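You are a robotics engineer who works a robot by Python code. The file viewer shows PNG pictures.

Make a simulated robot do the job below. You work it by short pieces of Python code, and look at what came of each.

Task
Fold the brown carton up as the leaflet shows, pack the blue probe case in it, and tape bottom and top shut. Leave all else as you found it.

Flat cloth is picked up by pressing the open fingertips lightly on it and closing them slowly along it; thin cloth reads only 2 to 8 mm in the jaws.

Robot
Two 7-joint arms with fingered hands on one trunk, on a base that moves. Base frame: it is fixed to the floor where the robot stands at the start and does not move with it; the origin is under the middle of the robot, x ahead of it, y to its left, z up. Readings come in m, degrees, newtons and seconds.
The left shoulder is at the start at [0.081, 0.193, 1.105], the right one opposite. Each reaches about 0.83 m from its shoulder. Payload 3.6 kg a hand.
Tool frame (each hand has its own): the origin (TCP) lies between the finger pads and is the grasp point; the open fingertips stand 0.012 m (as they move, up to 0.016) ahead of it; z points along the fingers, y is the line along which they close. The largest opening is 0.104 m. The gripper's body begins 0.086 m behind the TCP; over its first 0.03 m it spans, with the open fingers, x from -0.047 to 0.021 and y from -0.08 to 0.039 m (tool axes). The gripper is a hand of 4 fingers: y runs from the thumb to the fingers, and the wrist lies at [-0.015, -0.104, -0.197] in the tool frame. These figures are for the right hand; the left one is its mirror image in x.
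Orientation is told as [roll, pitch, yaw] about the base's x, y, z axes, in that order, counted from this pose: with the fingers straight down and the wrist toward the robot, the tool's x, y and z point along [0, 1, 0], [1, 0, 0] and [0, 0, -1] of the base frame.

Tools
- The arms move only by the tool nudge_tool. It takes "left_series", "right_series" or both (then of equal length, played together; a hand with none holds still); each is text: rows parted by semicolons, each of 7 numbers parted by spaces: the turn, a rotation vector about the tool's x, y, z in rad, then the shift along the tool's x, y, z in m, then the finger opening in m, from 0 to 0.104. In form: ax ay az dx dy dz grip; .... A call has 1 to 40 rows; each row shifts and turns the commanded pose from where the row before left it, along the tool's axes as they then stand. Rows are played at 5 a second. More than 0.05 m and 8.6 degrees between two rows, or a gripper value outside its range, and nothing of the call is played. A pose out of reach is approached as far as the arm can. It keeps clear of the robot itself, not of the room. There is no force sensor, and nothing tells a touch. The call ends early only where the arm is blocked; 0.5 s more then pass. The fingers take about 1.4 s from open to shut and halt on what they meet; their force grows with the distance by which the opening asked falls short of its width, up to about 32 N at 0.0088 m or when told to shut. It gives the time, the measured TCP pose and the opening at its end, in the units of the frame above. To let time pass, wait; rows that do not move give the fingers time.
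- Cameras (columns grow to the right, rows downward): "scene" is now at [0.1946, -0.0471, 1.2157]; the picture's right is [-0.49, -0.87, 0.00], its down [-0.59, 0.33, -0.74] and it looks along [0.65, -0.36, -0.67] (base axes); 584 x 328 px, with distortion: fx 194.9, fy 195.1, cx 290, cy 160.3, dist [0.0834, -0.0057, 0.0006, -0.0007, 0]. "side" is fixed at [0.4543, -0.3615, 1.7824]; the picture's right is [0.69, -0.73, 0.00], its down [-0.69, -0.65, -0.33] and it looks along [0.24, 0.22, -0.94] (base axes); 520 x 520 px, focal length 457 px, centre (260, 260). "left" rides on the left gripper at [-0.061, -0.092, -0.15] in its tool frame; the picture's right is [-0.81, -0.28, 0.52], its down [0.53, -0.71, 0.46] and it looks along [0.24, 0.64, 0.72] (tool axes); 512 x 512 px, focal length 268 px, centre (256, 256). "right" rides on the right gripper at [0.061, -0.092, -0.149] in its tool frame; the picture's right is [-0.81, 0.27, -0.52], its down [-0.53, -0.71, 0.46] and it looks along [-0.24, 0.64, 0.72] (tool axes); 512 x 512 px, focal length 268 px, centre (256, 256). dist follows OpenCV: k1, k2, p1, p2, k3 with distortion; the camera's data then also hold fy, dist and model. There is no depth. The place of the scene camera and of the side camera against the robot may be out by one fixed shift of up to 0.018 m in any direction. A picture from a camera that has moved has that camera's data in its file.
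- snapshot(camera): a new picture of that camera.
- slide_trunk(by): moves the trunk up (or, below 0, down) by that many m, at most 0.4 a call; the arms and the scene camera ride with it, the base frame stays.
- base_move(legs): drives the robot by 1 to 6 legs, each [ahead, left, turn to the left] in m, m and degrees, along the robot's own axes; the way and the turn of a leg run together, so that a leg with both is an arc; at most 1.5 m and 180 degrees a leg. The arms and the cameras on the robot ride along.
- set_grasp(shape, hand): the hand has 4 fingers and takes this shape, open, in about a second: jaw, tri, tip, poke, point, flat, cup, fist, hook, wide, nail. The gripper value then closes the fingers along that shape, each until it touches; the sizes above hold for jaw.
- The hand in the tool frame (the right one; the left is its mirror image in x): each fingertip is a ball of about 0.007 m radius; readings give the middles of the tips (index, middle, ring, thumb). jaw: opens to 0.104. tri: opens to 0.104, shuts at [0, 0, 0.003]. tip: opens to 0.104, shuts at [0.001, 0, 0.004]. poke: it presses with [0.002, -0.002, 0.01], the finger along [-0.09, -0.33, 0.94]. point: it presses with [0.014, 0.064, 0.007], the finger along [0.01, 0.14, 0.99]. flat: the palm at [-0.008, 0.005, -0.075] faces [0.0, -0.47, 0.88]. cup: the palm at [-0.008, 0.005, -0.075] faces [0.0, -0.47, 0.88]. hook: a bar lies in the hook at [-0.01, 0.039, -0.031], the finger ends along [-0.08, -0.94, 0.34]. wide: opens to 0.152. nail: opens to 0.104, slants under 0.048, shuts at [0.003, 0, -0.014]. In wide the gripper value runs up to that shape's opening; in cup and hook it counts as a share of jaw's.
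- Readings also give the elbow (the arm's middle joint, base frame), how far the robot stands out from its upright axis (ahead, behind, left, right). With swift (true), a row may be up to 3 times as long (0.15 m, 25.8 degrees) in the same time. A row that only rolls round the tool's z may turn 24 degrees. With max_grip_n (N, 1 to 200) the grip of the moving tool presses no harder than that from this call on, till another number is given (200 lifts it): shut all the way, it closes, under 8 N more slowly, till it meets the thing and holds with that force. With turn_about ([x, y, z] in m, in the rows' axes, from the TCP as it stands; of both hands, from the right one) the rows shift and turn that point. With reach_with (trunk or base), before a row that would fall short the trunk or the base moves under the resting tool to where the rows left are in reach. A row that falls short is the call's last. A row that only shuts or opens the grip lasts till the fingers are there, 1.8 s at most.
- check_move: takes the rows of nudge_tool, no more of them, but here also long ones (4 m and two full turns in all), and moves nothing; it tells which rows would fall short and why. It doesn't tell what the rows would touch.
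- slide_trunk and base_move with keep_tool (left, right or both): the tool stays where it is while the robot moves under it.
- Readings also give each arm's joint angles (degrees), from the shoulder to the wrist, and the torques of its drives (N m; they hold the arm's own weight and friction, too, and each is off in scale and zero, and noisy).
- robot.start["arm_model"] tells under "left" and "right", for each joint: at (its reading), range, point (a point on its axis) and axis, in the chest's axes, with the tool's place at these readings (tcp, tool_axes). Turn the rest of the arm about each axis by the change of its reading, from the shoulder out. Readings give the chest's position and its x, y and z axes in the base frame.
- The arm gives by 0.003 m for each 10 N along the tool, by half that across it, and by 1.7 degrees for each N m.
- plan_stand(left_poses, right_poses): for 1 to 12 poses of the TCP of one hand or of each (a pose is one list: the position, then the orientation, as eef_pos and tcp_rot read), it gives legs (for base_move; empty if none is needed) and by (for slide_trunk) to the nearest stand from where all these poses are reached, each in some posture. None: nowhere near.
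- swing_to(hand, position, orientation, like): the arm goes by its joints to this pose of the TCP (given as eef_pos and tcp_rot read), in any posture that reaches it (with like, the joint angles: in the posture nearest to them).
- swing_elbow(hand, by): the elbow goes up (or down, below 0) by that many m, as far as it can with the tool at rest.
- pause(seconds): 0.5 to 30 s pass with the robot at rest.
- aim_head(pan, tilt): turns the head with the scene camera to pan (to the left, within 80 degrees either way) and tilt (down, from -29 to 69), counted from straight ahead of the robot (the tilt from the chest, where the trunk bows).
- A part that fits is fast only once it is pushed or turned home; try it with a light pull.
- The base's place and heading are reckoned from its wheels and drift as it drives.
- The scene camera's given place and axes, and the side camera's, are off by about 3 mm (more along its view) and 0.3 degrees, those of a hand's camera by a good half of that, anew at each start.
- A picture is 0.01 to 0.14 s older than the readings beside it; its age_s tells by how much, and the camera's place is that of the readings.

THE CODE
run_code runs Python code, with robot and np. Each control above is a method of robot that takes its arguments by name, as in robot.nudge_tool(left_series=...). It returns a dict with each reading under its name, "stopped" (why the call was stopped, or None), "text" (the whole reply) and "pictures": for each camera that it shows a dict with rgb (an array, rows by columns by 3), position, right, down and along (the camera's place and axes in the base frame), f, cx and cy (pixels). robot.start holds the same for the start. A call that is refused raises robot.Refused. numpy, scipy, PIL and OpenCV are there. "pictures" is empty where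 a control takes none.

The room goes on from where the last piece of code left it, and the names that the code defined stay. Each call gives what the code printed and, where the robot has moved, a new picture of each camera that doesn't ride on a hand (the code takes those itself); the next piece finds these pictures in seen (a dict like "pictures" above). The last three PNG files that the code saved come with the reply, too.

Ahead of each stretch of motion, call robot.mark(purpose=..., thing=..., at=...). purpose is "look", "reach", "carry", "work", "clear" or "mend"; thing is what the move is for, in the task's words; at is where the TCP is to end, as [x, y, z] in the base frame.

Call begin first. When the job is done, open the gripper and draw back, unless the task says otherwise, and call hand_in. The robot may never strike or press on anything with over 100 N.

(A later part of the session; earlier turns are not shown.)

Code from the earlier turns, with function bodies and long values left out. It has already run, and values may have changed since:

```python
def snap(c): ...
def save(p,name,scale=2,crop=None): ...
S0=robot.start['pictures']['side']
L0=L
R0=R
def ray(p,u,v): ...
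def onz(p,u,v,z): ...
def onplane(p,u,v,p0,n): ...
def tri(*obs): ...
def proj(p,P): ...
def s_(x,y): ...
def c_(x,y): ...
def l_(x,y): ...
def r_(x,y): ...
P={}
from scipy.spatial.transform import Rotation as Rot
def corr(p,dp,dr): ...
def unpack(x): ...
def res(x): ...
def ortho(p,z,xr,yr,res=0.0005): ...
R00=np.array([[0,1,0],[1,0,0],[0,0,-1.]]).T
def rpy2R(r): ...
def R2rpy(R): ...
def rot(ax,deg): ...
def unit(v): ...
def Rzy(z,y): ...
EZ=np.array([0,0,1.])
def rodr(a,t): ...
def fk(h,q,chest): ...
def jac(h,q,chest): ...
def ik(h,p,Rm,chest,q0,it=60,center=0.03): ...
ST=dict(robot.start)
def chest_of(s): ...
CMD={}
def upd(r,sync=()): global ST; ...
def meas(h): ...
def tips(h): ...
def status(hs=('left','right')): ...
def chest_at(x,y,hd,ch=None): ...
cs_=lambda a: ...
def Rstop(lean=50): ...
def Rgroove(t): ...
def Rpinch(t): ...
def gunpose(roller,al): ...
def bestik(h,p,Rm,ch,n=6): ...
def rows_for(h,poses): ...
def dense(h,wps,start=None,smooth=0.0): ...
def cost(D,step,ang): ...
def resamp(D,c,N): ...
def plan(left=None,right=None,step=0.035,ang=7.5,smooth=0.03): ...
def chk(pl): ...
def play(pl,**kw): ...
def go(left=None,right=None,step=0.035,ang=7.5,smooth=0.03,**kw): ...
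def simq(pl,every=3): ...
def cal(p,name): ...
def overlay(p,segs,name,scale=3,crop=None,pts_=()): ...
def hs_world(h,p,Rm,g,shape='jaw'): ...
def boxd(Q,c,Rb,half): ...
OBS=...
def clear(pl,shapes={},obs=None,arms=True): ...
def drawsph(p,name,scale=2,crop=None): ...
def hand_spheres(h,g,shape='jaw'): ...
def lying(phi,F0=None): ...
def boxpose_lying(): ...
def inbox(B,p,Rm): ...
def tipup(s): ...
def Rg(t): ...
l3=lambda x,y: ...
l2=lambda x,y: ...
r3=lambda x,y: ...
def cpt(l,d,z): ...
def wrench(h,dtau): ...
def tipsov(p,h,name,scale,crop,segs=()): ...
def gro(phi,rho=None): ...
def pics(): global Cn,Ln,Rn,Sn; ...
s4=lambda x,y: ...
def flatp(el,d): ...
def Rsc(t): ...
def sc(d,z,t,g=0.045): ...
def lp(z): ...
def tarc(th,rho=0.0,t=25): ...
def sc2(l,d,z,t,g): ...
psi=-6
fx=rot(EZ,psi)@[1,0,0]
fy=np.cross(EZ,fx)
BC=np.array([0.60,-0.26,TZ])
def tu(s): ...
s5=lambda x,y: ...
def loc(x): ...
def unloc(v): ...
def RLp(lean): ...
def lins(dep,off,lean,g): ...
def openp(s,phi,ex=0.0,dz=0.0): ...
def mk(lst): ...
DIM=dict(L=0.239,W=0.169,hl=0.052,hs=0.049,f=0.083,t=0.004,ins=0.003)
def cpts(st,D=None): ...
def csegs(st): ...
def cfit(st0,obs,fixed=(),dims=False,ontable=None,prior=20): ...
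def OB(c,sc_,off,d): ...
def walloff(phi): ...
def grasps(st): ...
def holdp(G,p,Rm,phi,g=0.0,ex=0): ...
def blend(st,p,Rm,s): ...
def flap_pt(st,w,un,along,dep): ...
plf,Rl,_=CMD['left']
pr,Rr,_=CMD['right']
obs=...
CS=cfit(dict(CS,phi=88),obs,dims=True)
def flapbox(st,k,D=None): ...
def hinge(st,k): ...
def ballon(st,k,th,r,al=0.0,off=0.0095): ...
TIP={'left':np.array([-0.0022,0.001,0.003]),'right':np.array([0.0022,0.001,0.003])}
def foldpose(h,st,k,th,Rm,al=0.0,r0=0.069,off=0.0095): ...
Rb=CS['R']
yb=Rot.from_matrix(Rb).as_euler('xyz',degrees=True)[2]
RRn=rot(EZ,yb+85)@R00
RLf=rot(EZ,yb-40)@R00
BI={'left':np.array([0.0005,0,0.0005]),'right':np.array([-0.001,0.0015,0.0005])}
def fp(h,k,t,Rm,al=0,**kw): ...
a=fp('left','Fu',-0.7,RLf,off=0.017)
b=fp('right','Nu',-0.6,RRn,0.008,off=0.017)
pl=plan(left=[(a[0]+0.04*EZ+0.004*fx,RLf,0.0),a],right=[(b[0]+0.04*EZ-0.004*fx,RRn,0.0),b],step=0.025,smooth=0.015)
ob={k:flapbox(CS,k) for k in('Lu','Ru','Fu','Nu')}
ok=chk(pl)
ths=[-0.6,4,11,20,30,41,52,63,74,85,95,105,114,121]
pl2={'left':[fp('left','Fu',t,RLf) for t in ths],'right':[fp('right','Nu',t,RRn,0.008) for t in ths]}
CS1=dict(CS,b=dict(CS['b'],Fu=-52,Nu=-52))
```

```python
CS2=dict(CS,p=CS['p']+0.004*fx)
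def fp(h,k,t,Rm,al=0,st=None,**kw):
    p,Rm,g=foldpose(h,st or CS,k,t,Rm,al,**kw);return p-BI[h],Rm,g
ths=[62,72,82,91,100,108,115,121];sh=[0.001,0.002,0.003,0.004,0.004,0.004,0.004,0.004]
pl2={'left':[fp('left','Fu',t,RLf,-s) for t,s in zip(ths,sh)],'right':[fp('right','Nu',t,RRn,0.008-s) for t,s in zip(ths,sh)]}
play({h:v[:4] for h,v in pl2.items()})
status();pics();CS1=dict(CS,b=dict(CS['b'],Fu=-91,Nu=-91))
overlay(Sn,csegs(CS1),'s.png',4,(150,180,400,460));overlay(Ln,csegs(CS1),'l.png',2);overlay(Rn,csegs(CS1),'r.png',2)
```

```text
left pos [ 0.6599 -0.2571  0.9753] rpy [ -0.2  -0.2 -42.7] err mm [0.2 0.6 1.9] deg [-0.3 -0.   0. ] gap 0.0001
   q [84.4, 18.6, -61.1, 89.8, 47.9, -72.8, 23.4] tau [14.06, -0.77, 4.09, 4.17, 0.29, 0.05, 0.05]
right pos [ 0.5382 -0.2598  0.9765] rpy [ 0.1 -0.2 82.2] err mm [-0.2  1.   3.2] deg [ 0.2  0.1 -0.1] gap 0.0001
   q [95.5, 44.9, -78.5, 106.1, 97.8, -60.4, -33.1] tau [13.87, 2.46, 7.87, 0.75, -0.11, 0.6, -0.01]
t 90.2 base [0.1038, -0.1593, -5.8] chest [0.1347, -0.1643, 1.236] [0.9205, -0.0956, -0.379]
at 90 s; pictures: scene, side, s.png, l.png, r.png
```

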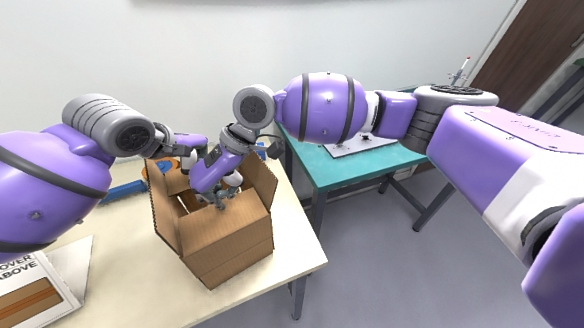

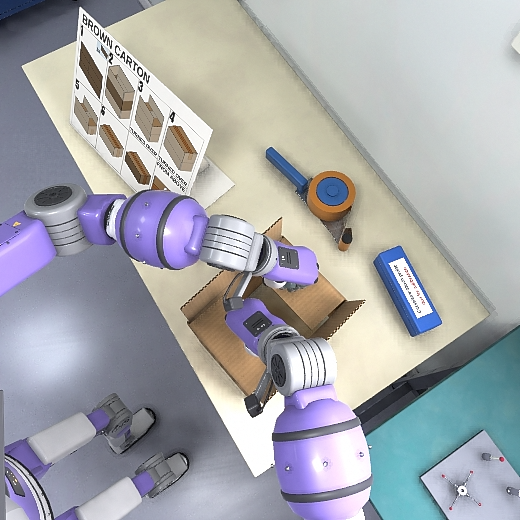

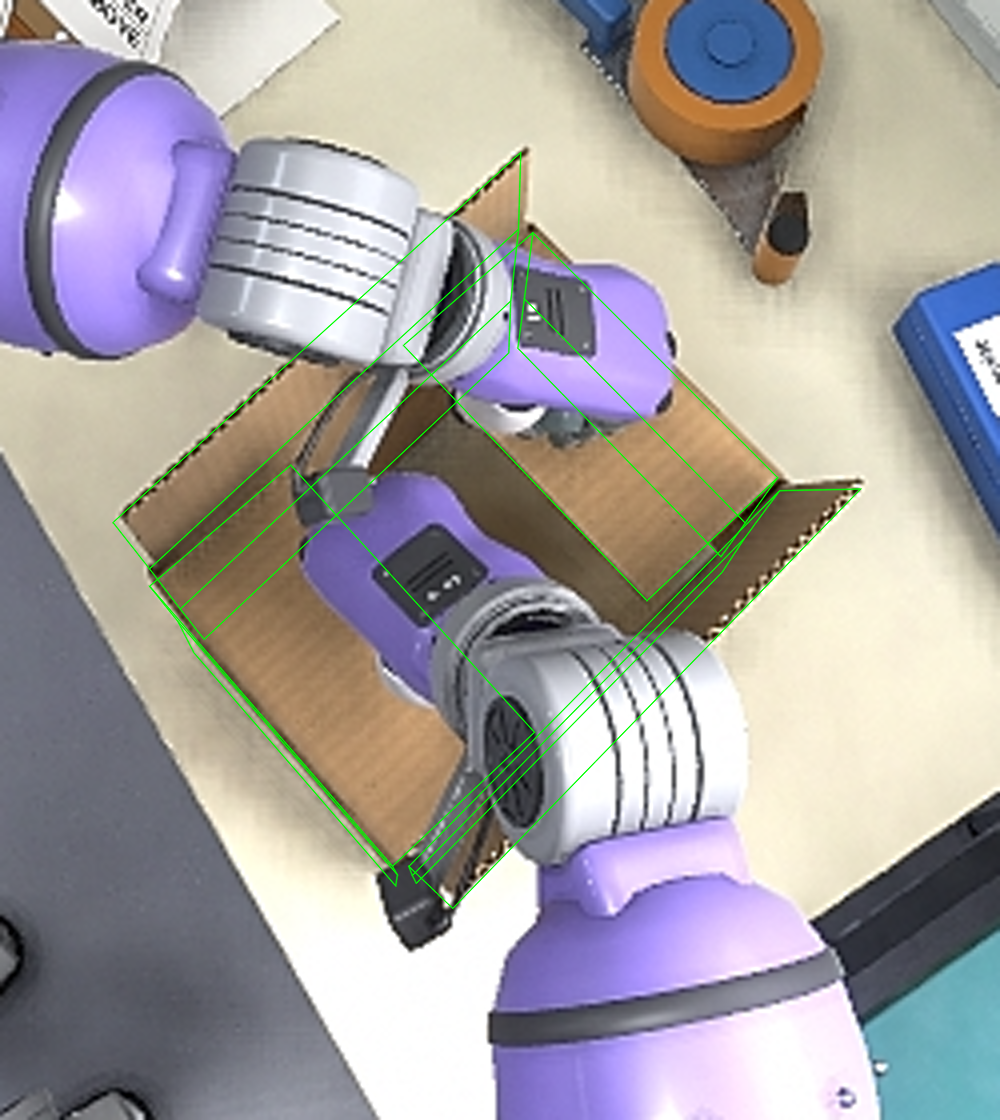

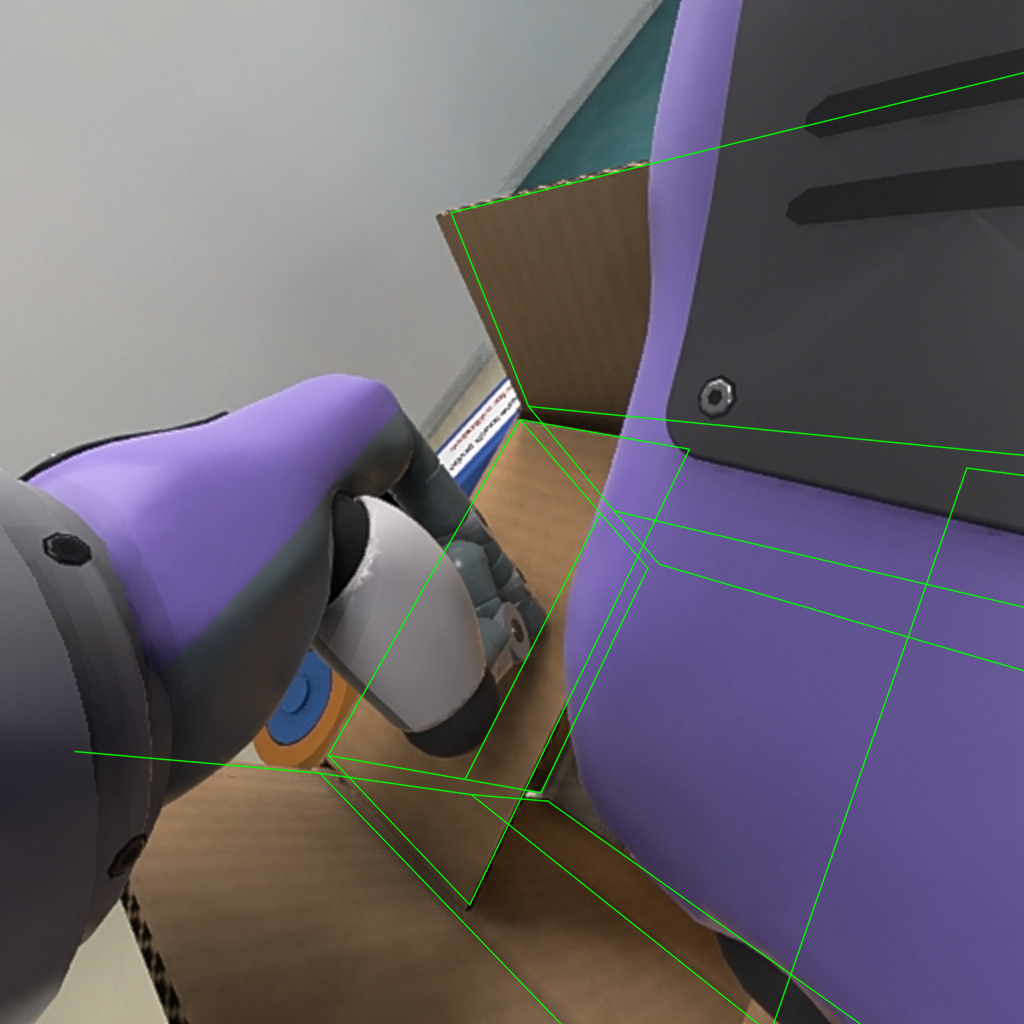

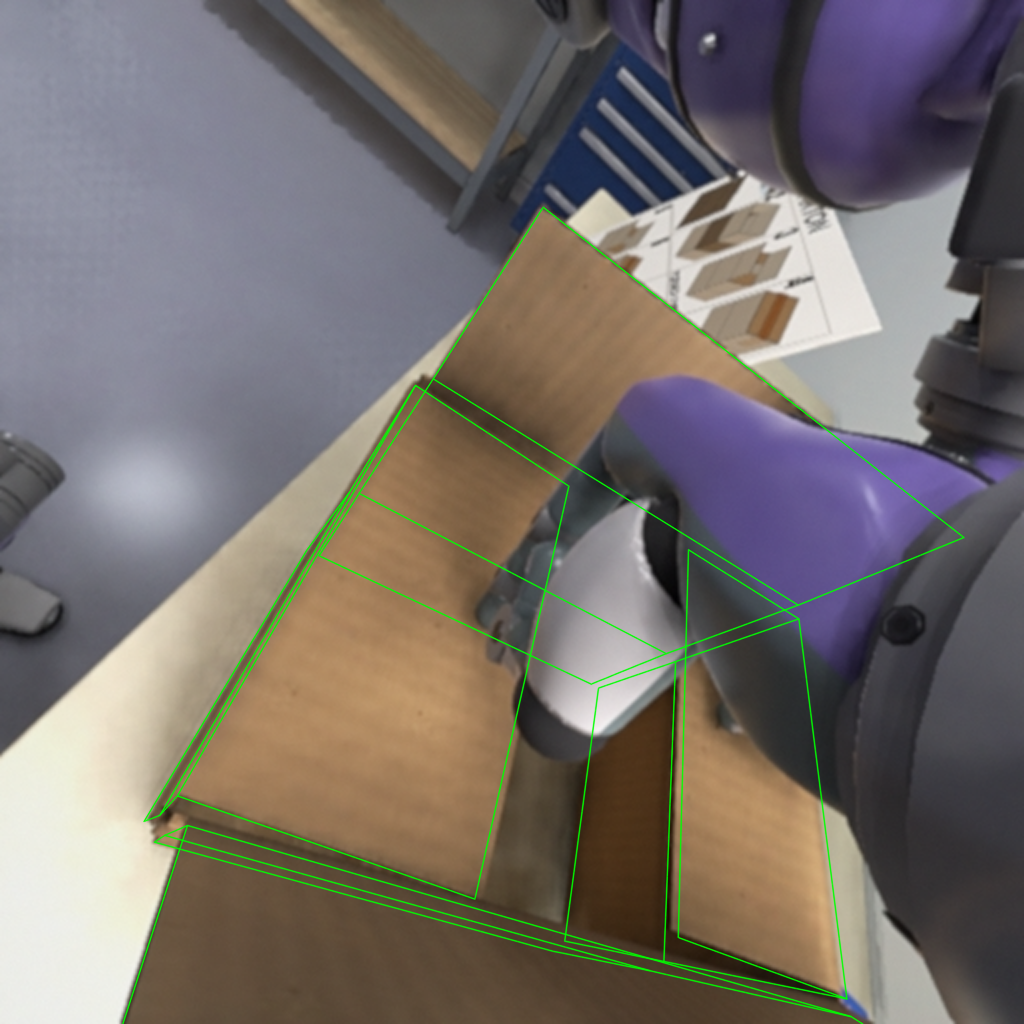

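```python
play({h:v[4:5] for h,v in pl2.items()});status()
ez=[(meas(h)[0]-CMD[h][0])[2] for h in('left','right')]
if max(ez)<0.0055:
    play({h:v[5:] for h,v in pl2.items()});status()
pics();CS1=dict(CS,b=dict(CS['b'],Fu=-121,Nu=-121))
overlay(Sn,csegs(CS1),'s.png',4,(150,180,400,460));overlay(Rn,csegs(CS1),'r.png',2)
```

```text
left pos [ 0.6604 -0.2559  0.965 ] rpy [ -0.2  -0.2 -42.8] err mm [0.2 1.8 0.6] deg [-0.3 -0.  -0.1] gap 0.0001
   q [83.6, 18.5, -61.4, 89.2, 47.4, -71.8, 23.1] tau [13.98, -0.02, 3.95, 3.82, -0.09, 0.13, -0.03]
right pos [ 0.5374 -0.2604  0.9659] rpy [-0.  -0.2 82.2] err mm [-0.6  0.3  1.6] deg [ 0.2 -0.  -0.1] gap 0.0001
   q [94.4, 45.0, -78.8, 105.9, 97.1, -59.7, -33.7] tau [13.91, 2.26, 7.77, 0.44, -0.18, 0.27, 0.06]
t 91.0 base [0.1039, -0.1593, -5.8] chest [0.1345, -0.1641, 1.236] [0.9205, -0.0956, -0.3788]
left pos [ 0.6642 -0.2568  0.9479] rpy [ -0.2   0.1 -42.9] err mm [-2.2  1.4  2.8] deg [-0.1  0.2 -0.2] gap 0.0001
   q [82.2, 18.0, -62.1, 86.9, 46.5, -69.4, 22.0] tau [14.62, 0.16, 4.9, 4.21, -0.48, 0.5, 0.06]
right pos [ 0.5331 -0.2582  0.9463] rpy [-0.3 -0.2 82. ] err mm [1.3 2.  1.3] deg [ 0.2 -0.3 -0.3] gap 0.0001
   q [92.1, 45.2, -79.6, 106.3, 95.0, -57.7, -34.0] tau [13.46, 2.76, 7.48, 0.96, 0.33, 0.13, 0.03]
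t 92.0 base [0.1038, -0.1593, -5.8] chest [0.1344, -0.1641, 1.236] [0.9206, -0.0956, -0.3787]
at 92 s; pictures: scene, side, s.png, r.png
```

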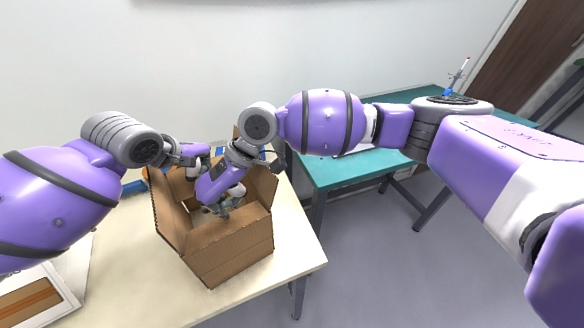

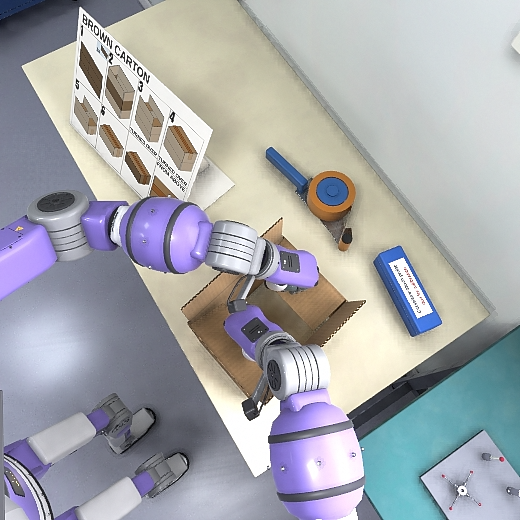

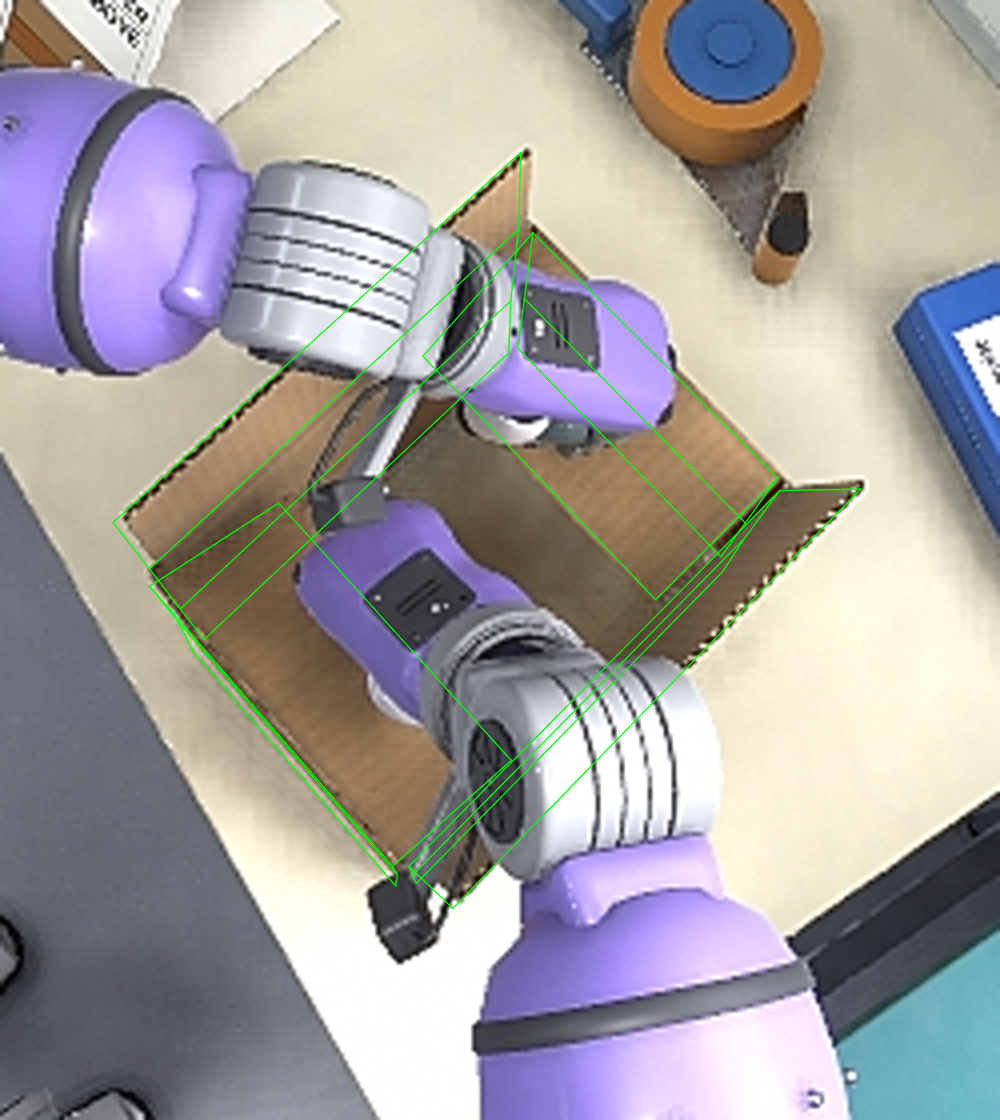

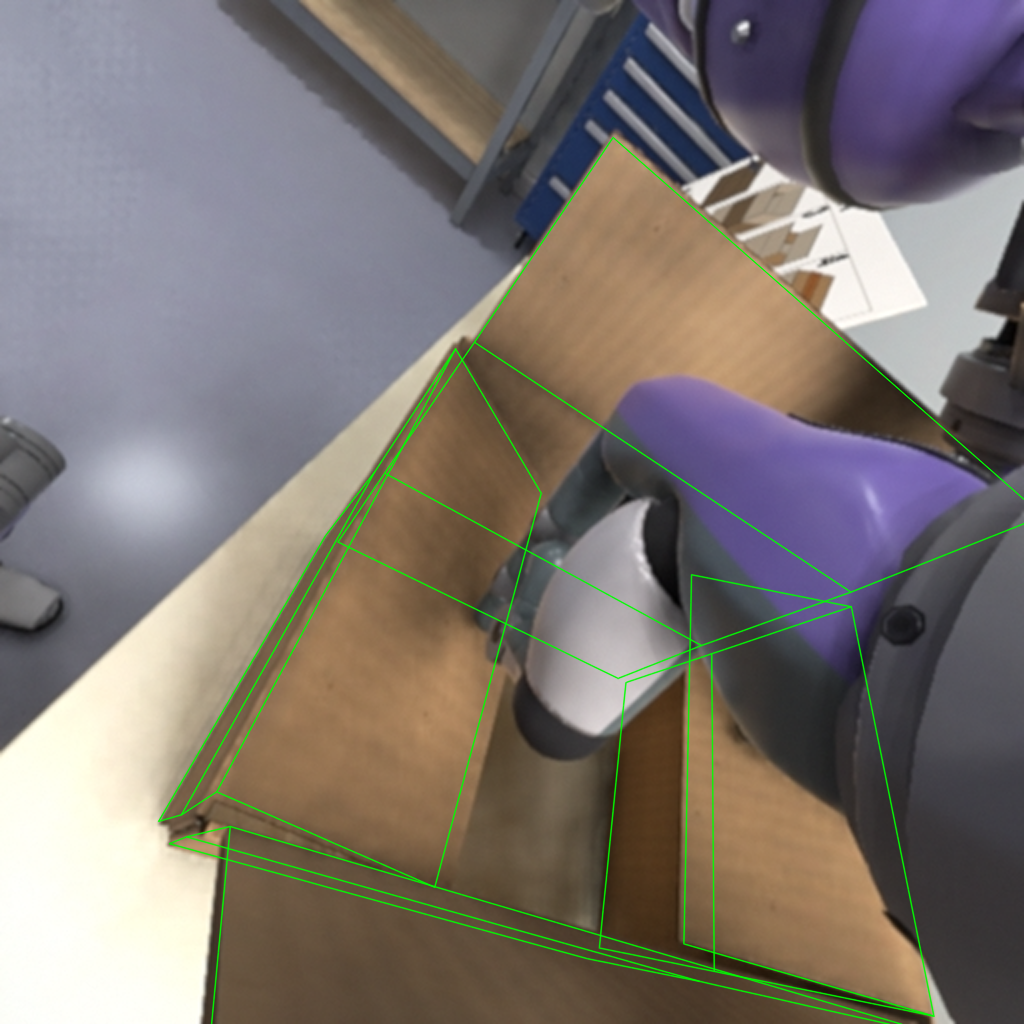

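```python
pics()
status()
save(Sn,'s.png',4,(150,180,350,380))
save(Cn,'c.png',2)
import inspect
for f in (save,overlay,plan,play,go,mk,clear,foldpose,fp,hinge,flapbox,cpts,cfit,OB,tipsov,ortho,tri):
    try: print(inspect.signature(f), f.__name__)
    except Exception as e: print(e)
print(CS); print(DIM)
```

```text
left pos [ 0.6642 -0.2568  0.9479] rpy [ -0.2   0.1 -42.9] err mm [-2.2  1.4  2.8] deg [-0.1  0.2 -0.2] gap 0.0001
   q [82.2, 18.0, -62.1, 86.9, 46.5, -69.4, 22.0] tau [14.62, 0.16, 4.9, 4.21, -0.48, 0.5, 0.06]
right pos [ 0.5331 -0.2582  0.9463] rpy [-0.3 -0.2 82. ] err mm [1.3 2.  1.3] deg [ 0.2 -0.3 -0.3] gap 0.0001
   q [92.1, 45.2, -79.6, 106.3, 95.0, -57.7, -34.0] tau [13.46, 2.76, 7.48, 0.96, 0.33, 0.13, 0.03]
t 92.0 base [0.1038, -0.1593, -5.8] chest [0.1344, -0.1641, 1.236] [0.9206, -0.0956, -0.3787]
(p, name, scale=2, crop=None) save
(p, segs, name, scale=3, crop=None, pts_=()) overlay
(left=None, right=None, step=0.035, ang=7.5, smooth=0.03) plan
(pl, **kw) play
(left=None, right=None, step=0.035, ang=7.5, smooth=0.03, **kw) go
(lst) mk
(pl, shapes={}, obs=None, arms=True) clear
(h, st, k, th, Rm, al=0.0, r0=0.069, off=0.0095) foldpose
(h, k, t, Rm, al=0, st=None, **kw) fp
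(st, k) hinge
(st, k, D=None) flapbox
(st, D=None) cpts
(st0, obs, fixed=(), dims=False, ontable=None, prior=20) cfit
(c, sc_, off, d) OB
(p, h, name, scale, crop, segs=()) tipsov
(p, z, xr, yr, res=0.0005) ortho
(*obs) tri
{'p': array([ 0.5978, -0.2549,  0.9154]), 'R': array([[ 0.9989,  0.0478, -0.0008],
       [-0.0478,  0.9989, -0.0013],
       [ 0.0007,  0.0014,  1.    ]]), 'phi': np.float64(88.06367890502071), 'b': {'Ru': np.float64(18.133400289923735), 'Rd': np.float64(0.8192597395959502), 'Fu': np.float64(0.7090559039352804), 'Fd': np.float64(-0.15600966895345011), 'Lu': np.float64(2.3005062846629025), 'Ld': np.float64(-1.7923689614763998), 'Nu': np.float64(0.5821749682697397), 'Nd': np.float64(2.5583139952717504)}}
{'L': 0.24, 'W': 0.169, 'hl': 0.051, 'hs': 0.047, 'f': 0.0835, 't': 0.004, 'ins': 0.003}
at 92 s; pictures: s.png, c.png
```

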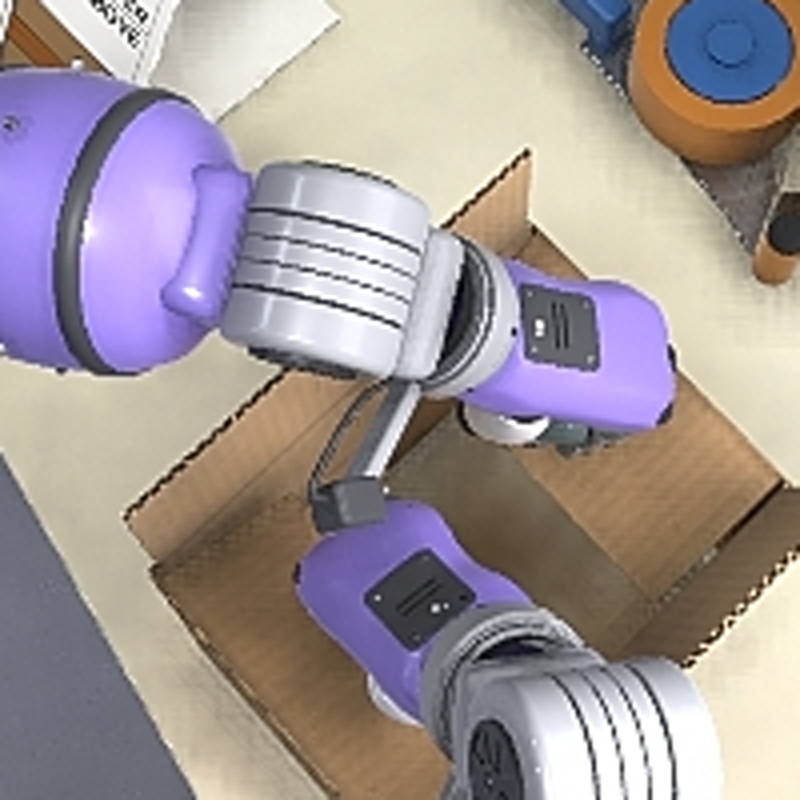

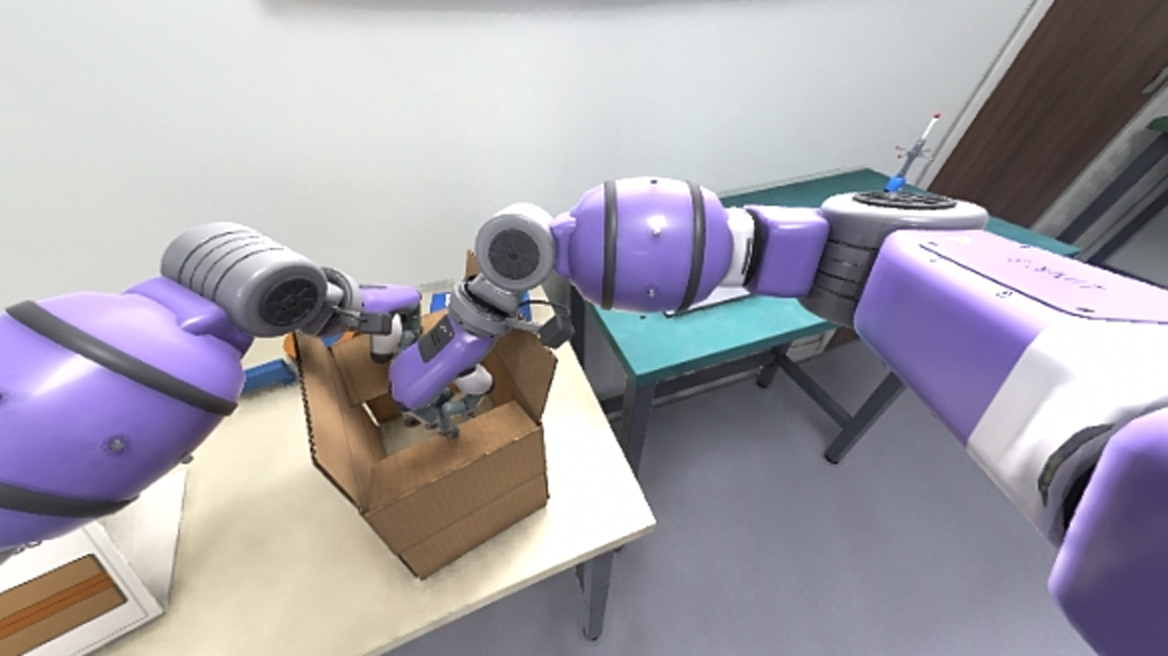

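```python
print(TIP,BI,OBS.keys(),P)
print({k:(v if not isinstance(v,(dict,str)) else '...') for k,v in ST.items()})
save(L0,'l0.png',2);save(R0,'r0.png',2);save(S0,'s0.png',2)
```

```text
{'left': array([-0.0022,  0.001 ,  0.003 ]), 'right': array([0.0022, 0.001 , 0.003 ])} {'left': array([0.0005, 0.    , 0.0005]), 'right': array([-0.001 ,  0.0015,  0.0005])} dict_keys(['table', 'teal', 'leaflet', 'case']) {'A': array([ 0.7681, -0.1637,  0.7846]), 'B': array([ 0.5238, -0.0536,  0.7849]), 'C': array([ 0.6045, -0.5307,  0.7921]), 'D': array([ 0.3556, -0.4198,  0.7918]), 'sfi': array([ 0.6242, -0.2816,  0.7923]), 'sni': array([ 0.5328, -0.239 ,  0.7885]), 'sfo': array([ 0.6963, -0.313 ,  0.7917]), 'sno': array([ 0.4572, -0.2048,  0.7893]), 'Lfar': array([ 0.6914, -0.1249,  0.785 ]), 'Lnear': array([ 0.6039, -0.0859,  0.7852]), 'Rnear': array([ 0.4328, -0.4589,  0.7903]), 'Rfar': array([ 0.5248, -0.4995,  0.7921]), 'hub': array([ 0.9308, -0.1545,  0.8385]), 'roller': array([ 0.8626, -0.2527,  0.8362]), 'tcorner': array([ 0.9599, -0.5957,  0.7823]), 'tcorner2': array([ 0.3737, -0.4462,  0.7512]), 'lab1': array([ 0.8795, -0.3567,  0.8398]), 'lab2': array([ 0.8242, -0.476 ,  0.8385]), 'lab3': array([ 0.9124, -0.3713,  0.8395]), 'leafc': array([0.619 , 0.0555, 0.7831]), 'leafb': array([0.8104, 0.043 , 0.781 ])}
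{'stopped': None, 'text': '...', 't': 92.0, 'left_eef_pos': [0.6642, -0.2568, 0.9479], 'left_tcp_rot': [-0.2, 0.1, -42.9], 'left_finger_gap': 0.0001, 'left_shape': '...', 'left_fingertips': [[-0.0034, -0.0024, 0.0023], [0.0087, -0.0037, -0.0468], [0.0249, -0.0066, -0.0549], [-0.0058, -0.0042, -0.0404]], 'left_joint angles': [82.2, 18.0, -62.1, 86.9, 46.5, -69.4, 22.0], 'left_joint torques': [14.62, 0.16, 4.9, 4.21, -0.48, 0.5, 0.06], 'left_elbow': [0.4511, 0.0674, 1.0864], 'right_eef_pos': [0.5331, -0.2582, 0.9463], 'right_tcp_rot': [-0.3, -0.2, 82.0], 'right_finger_gap': 0.0001, 'right_shape': '...', 'right_fingertips': [[0.0019, 0.0007, 0.0035], [-0.0088, -0.0038, -0.0467], [-0.0245, -0.0068, -0.0547], [0.0057, -0.0027, -0.0413]], 'right_joint angles': [92.1, 45.2, -79.6, 106.3, 95.0, -57.7, -34.0], 'right_joint torques': [13.46, 2.76, 7.48, 0.96, 0.33, 0.13, 0.03], 'right_elbow': [0.3404, -0.5814, 1.1522], 'trunk travel left (down, up)': [-0.457, 0.079], 'robot x, y, heading': [0.1038, -0.1593, -5.8], 'stands out': [0.625, 0.26, 0.339, 0.462], 'chest position': [0.1344, -0.1641, 1.236], 'chest axes': [[0.9206, -0.0956, -0.3787], [0.1033, 0.9947, -0.0001], [0.3767, -0.039, 0.9255]], 'head pan, tilt': [-29.2, 42.3], 'pictures': '...', 'arm_model': '...', "left joints allow a turn about the tool's z of": [80.0, -30.0], "right joints allow a turn about the tool's z of": [120.0, -80.0], 'taken': '...'}
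at 92 s; pictures: l0.png, r0.png, s0.png
```

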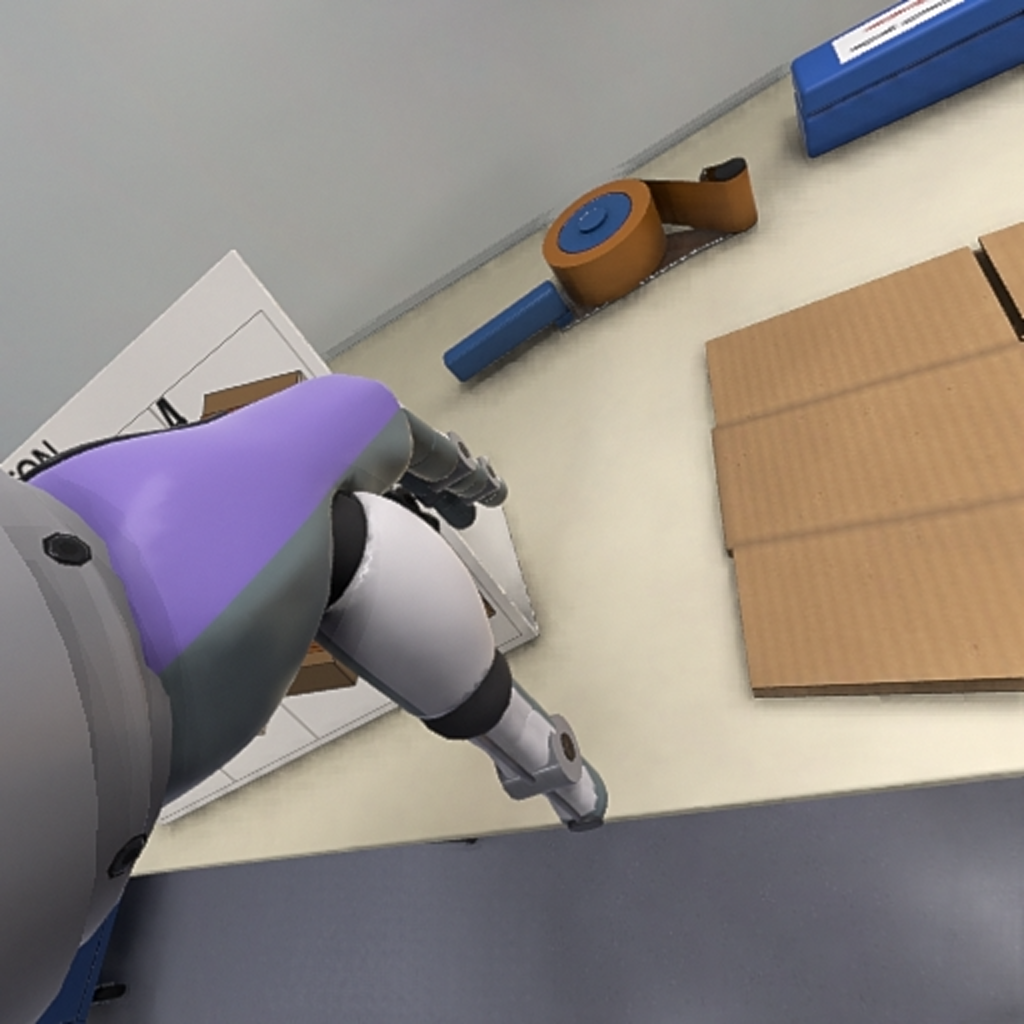

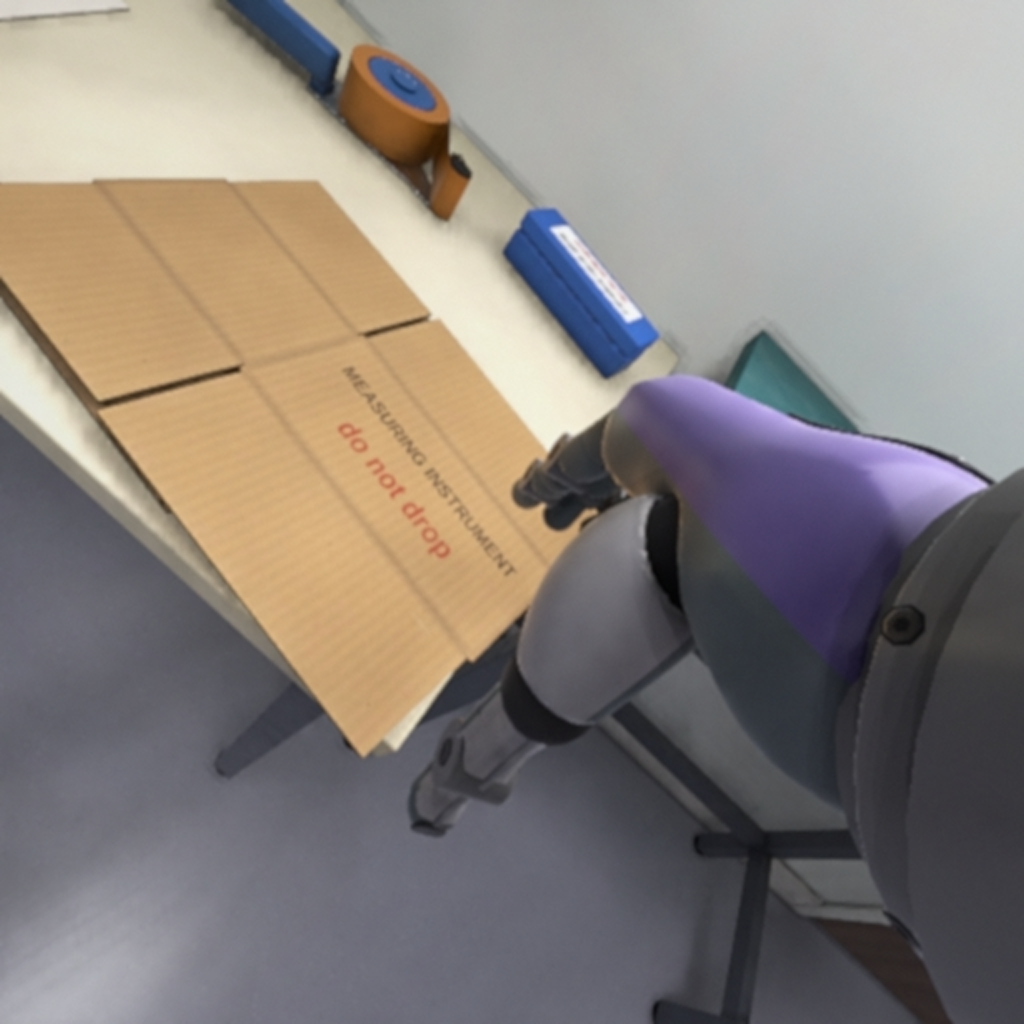

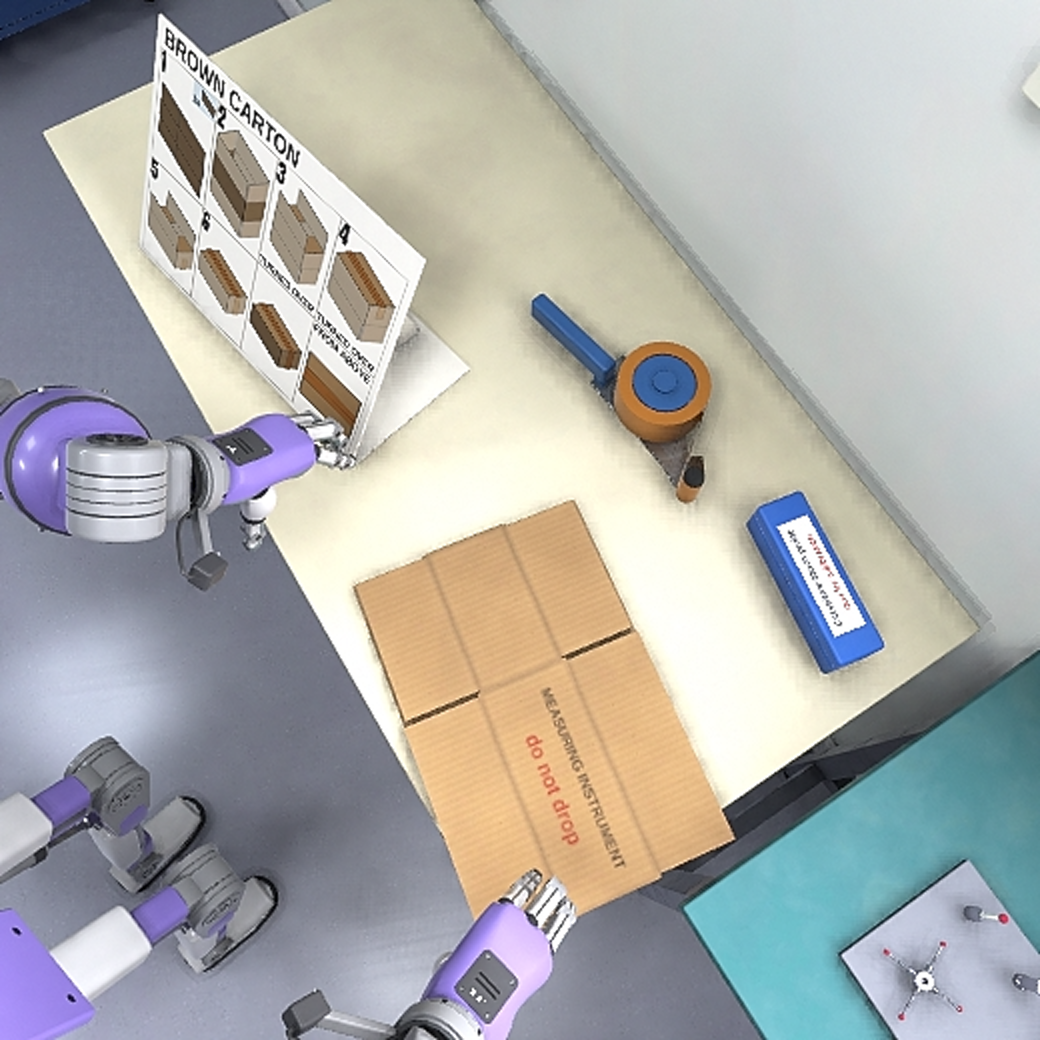

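```python
save(Ln,'l.png',2);save(Rn,'r.png',2)
save(S0,'s0.png',8,(255,135,375,265))
```

```text
at 92 s; pictures: l.png, r.png, s0.png
```

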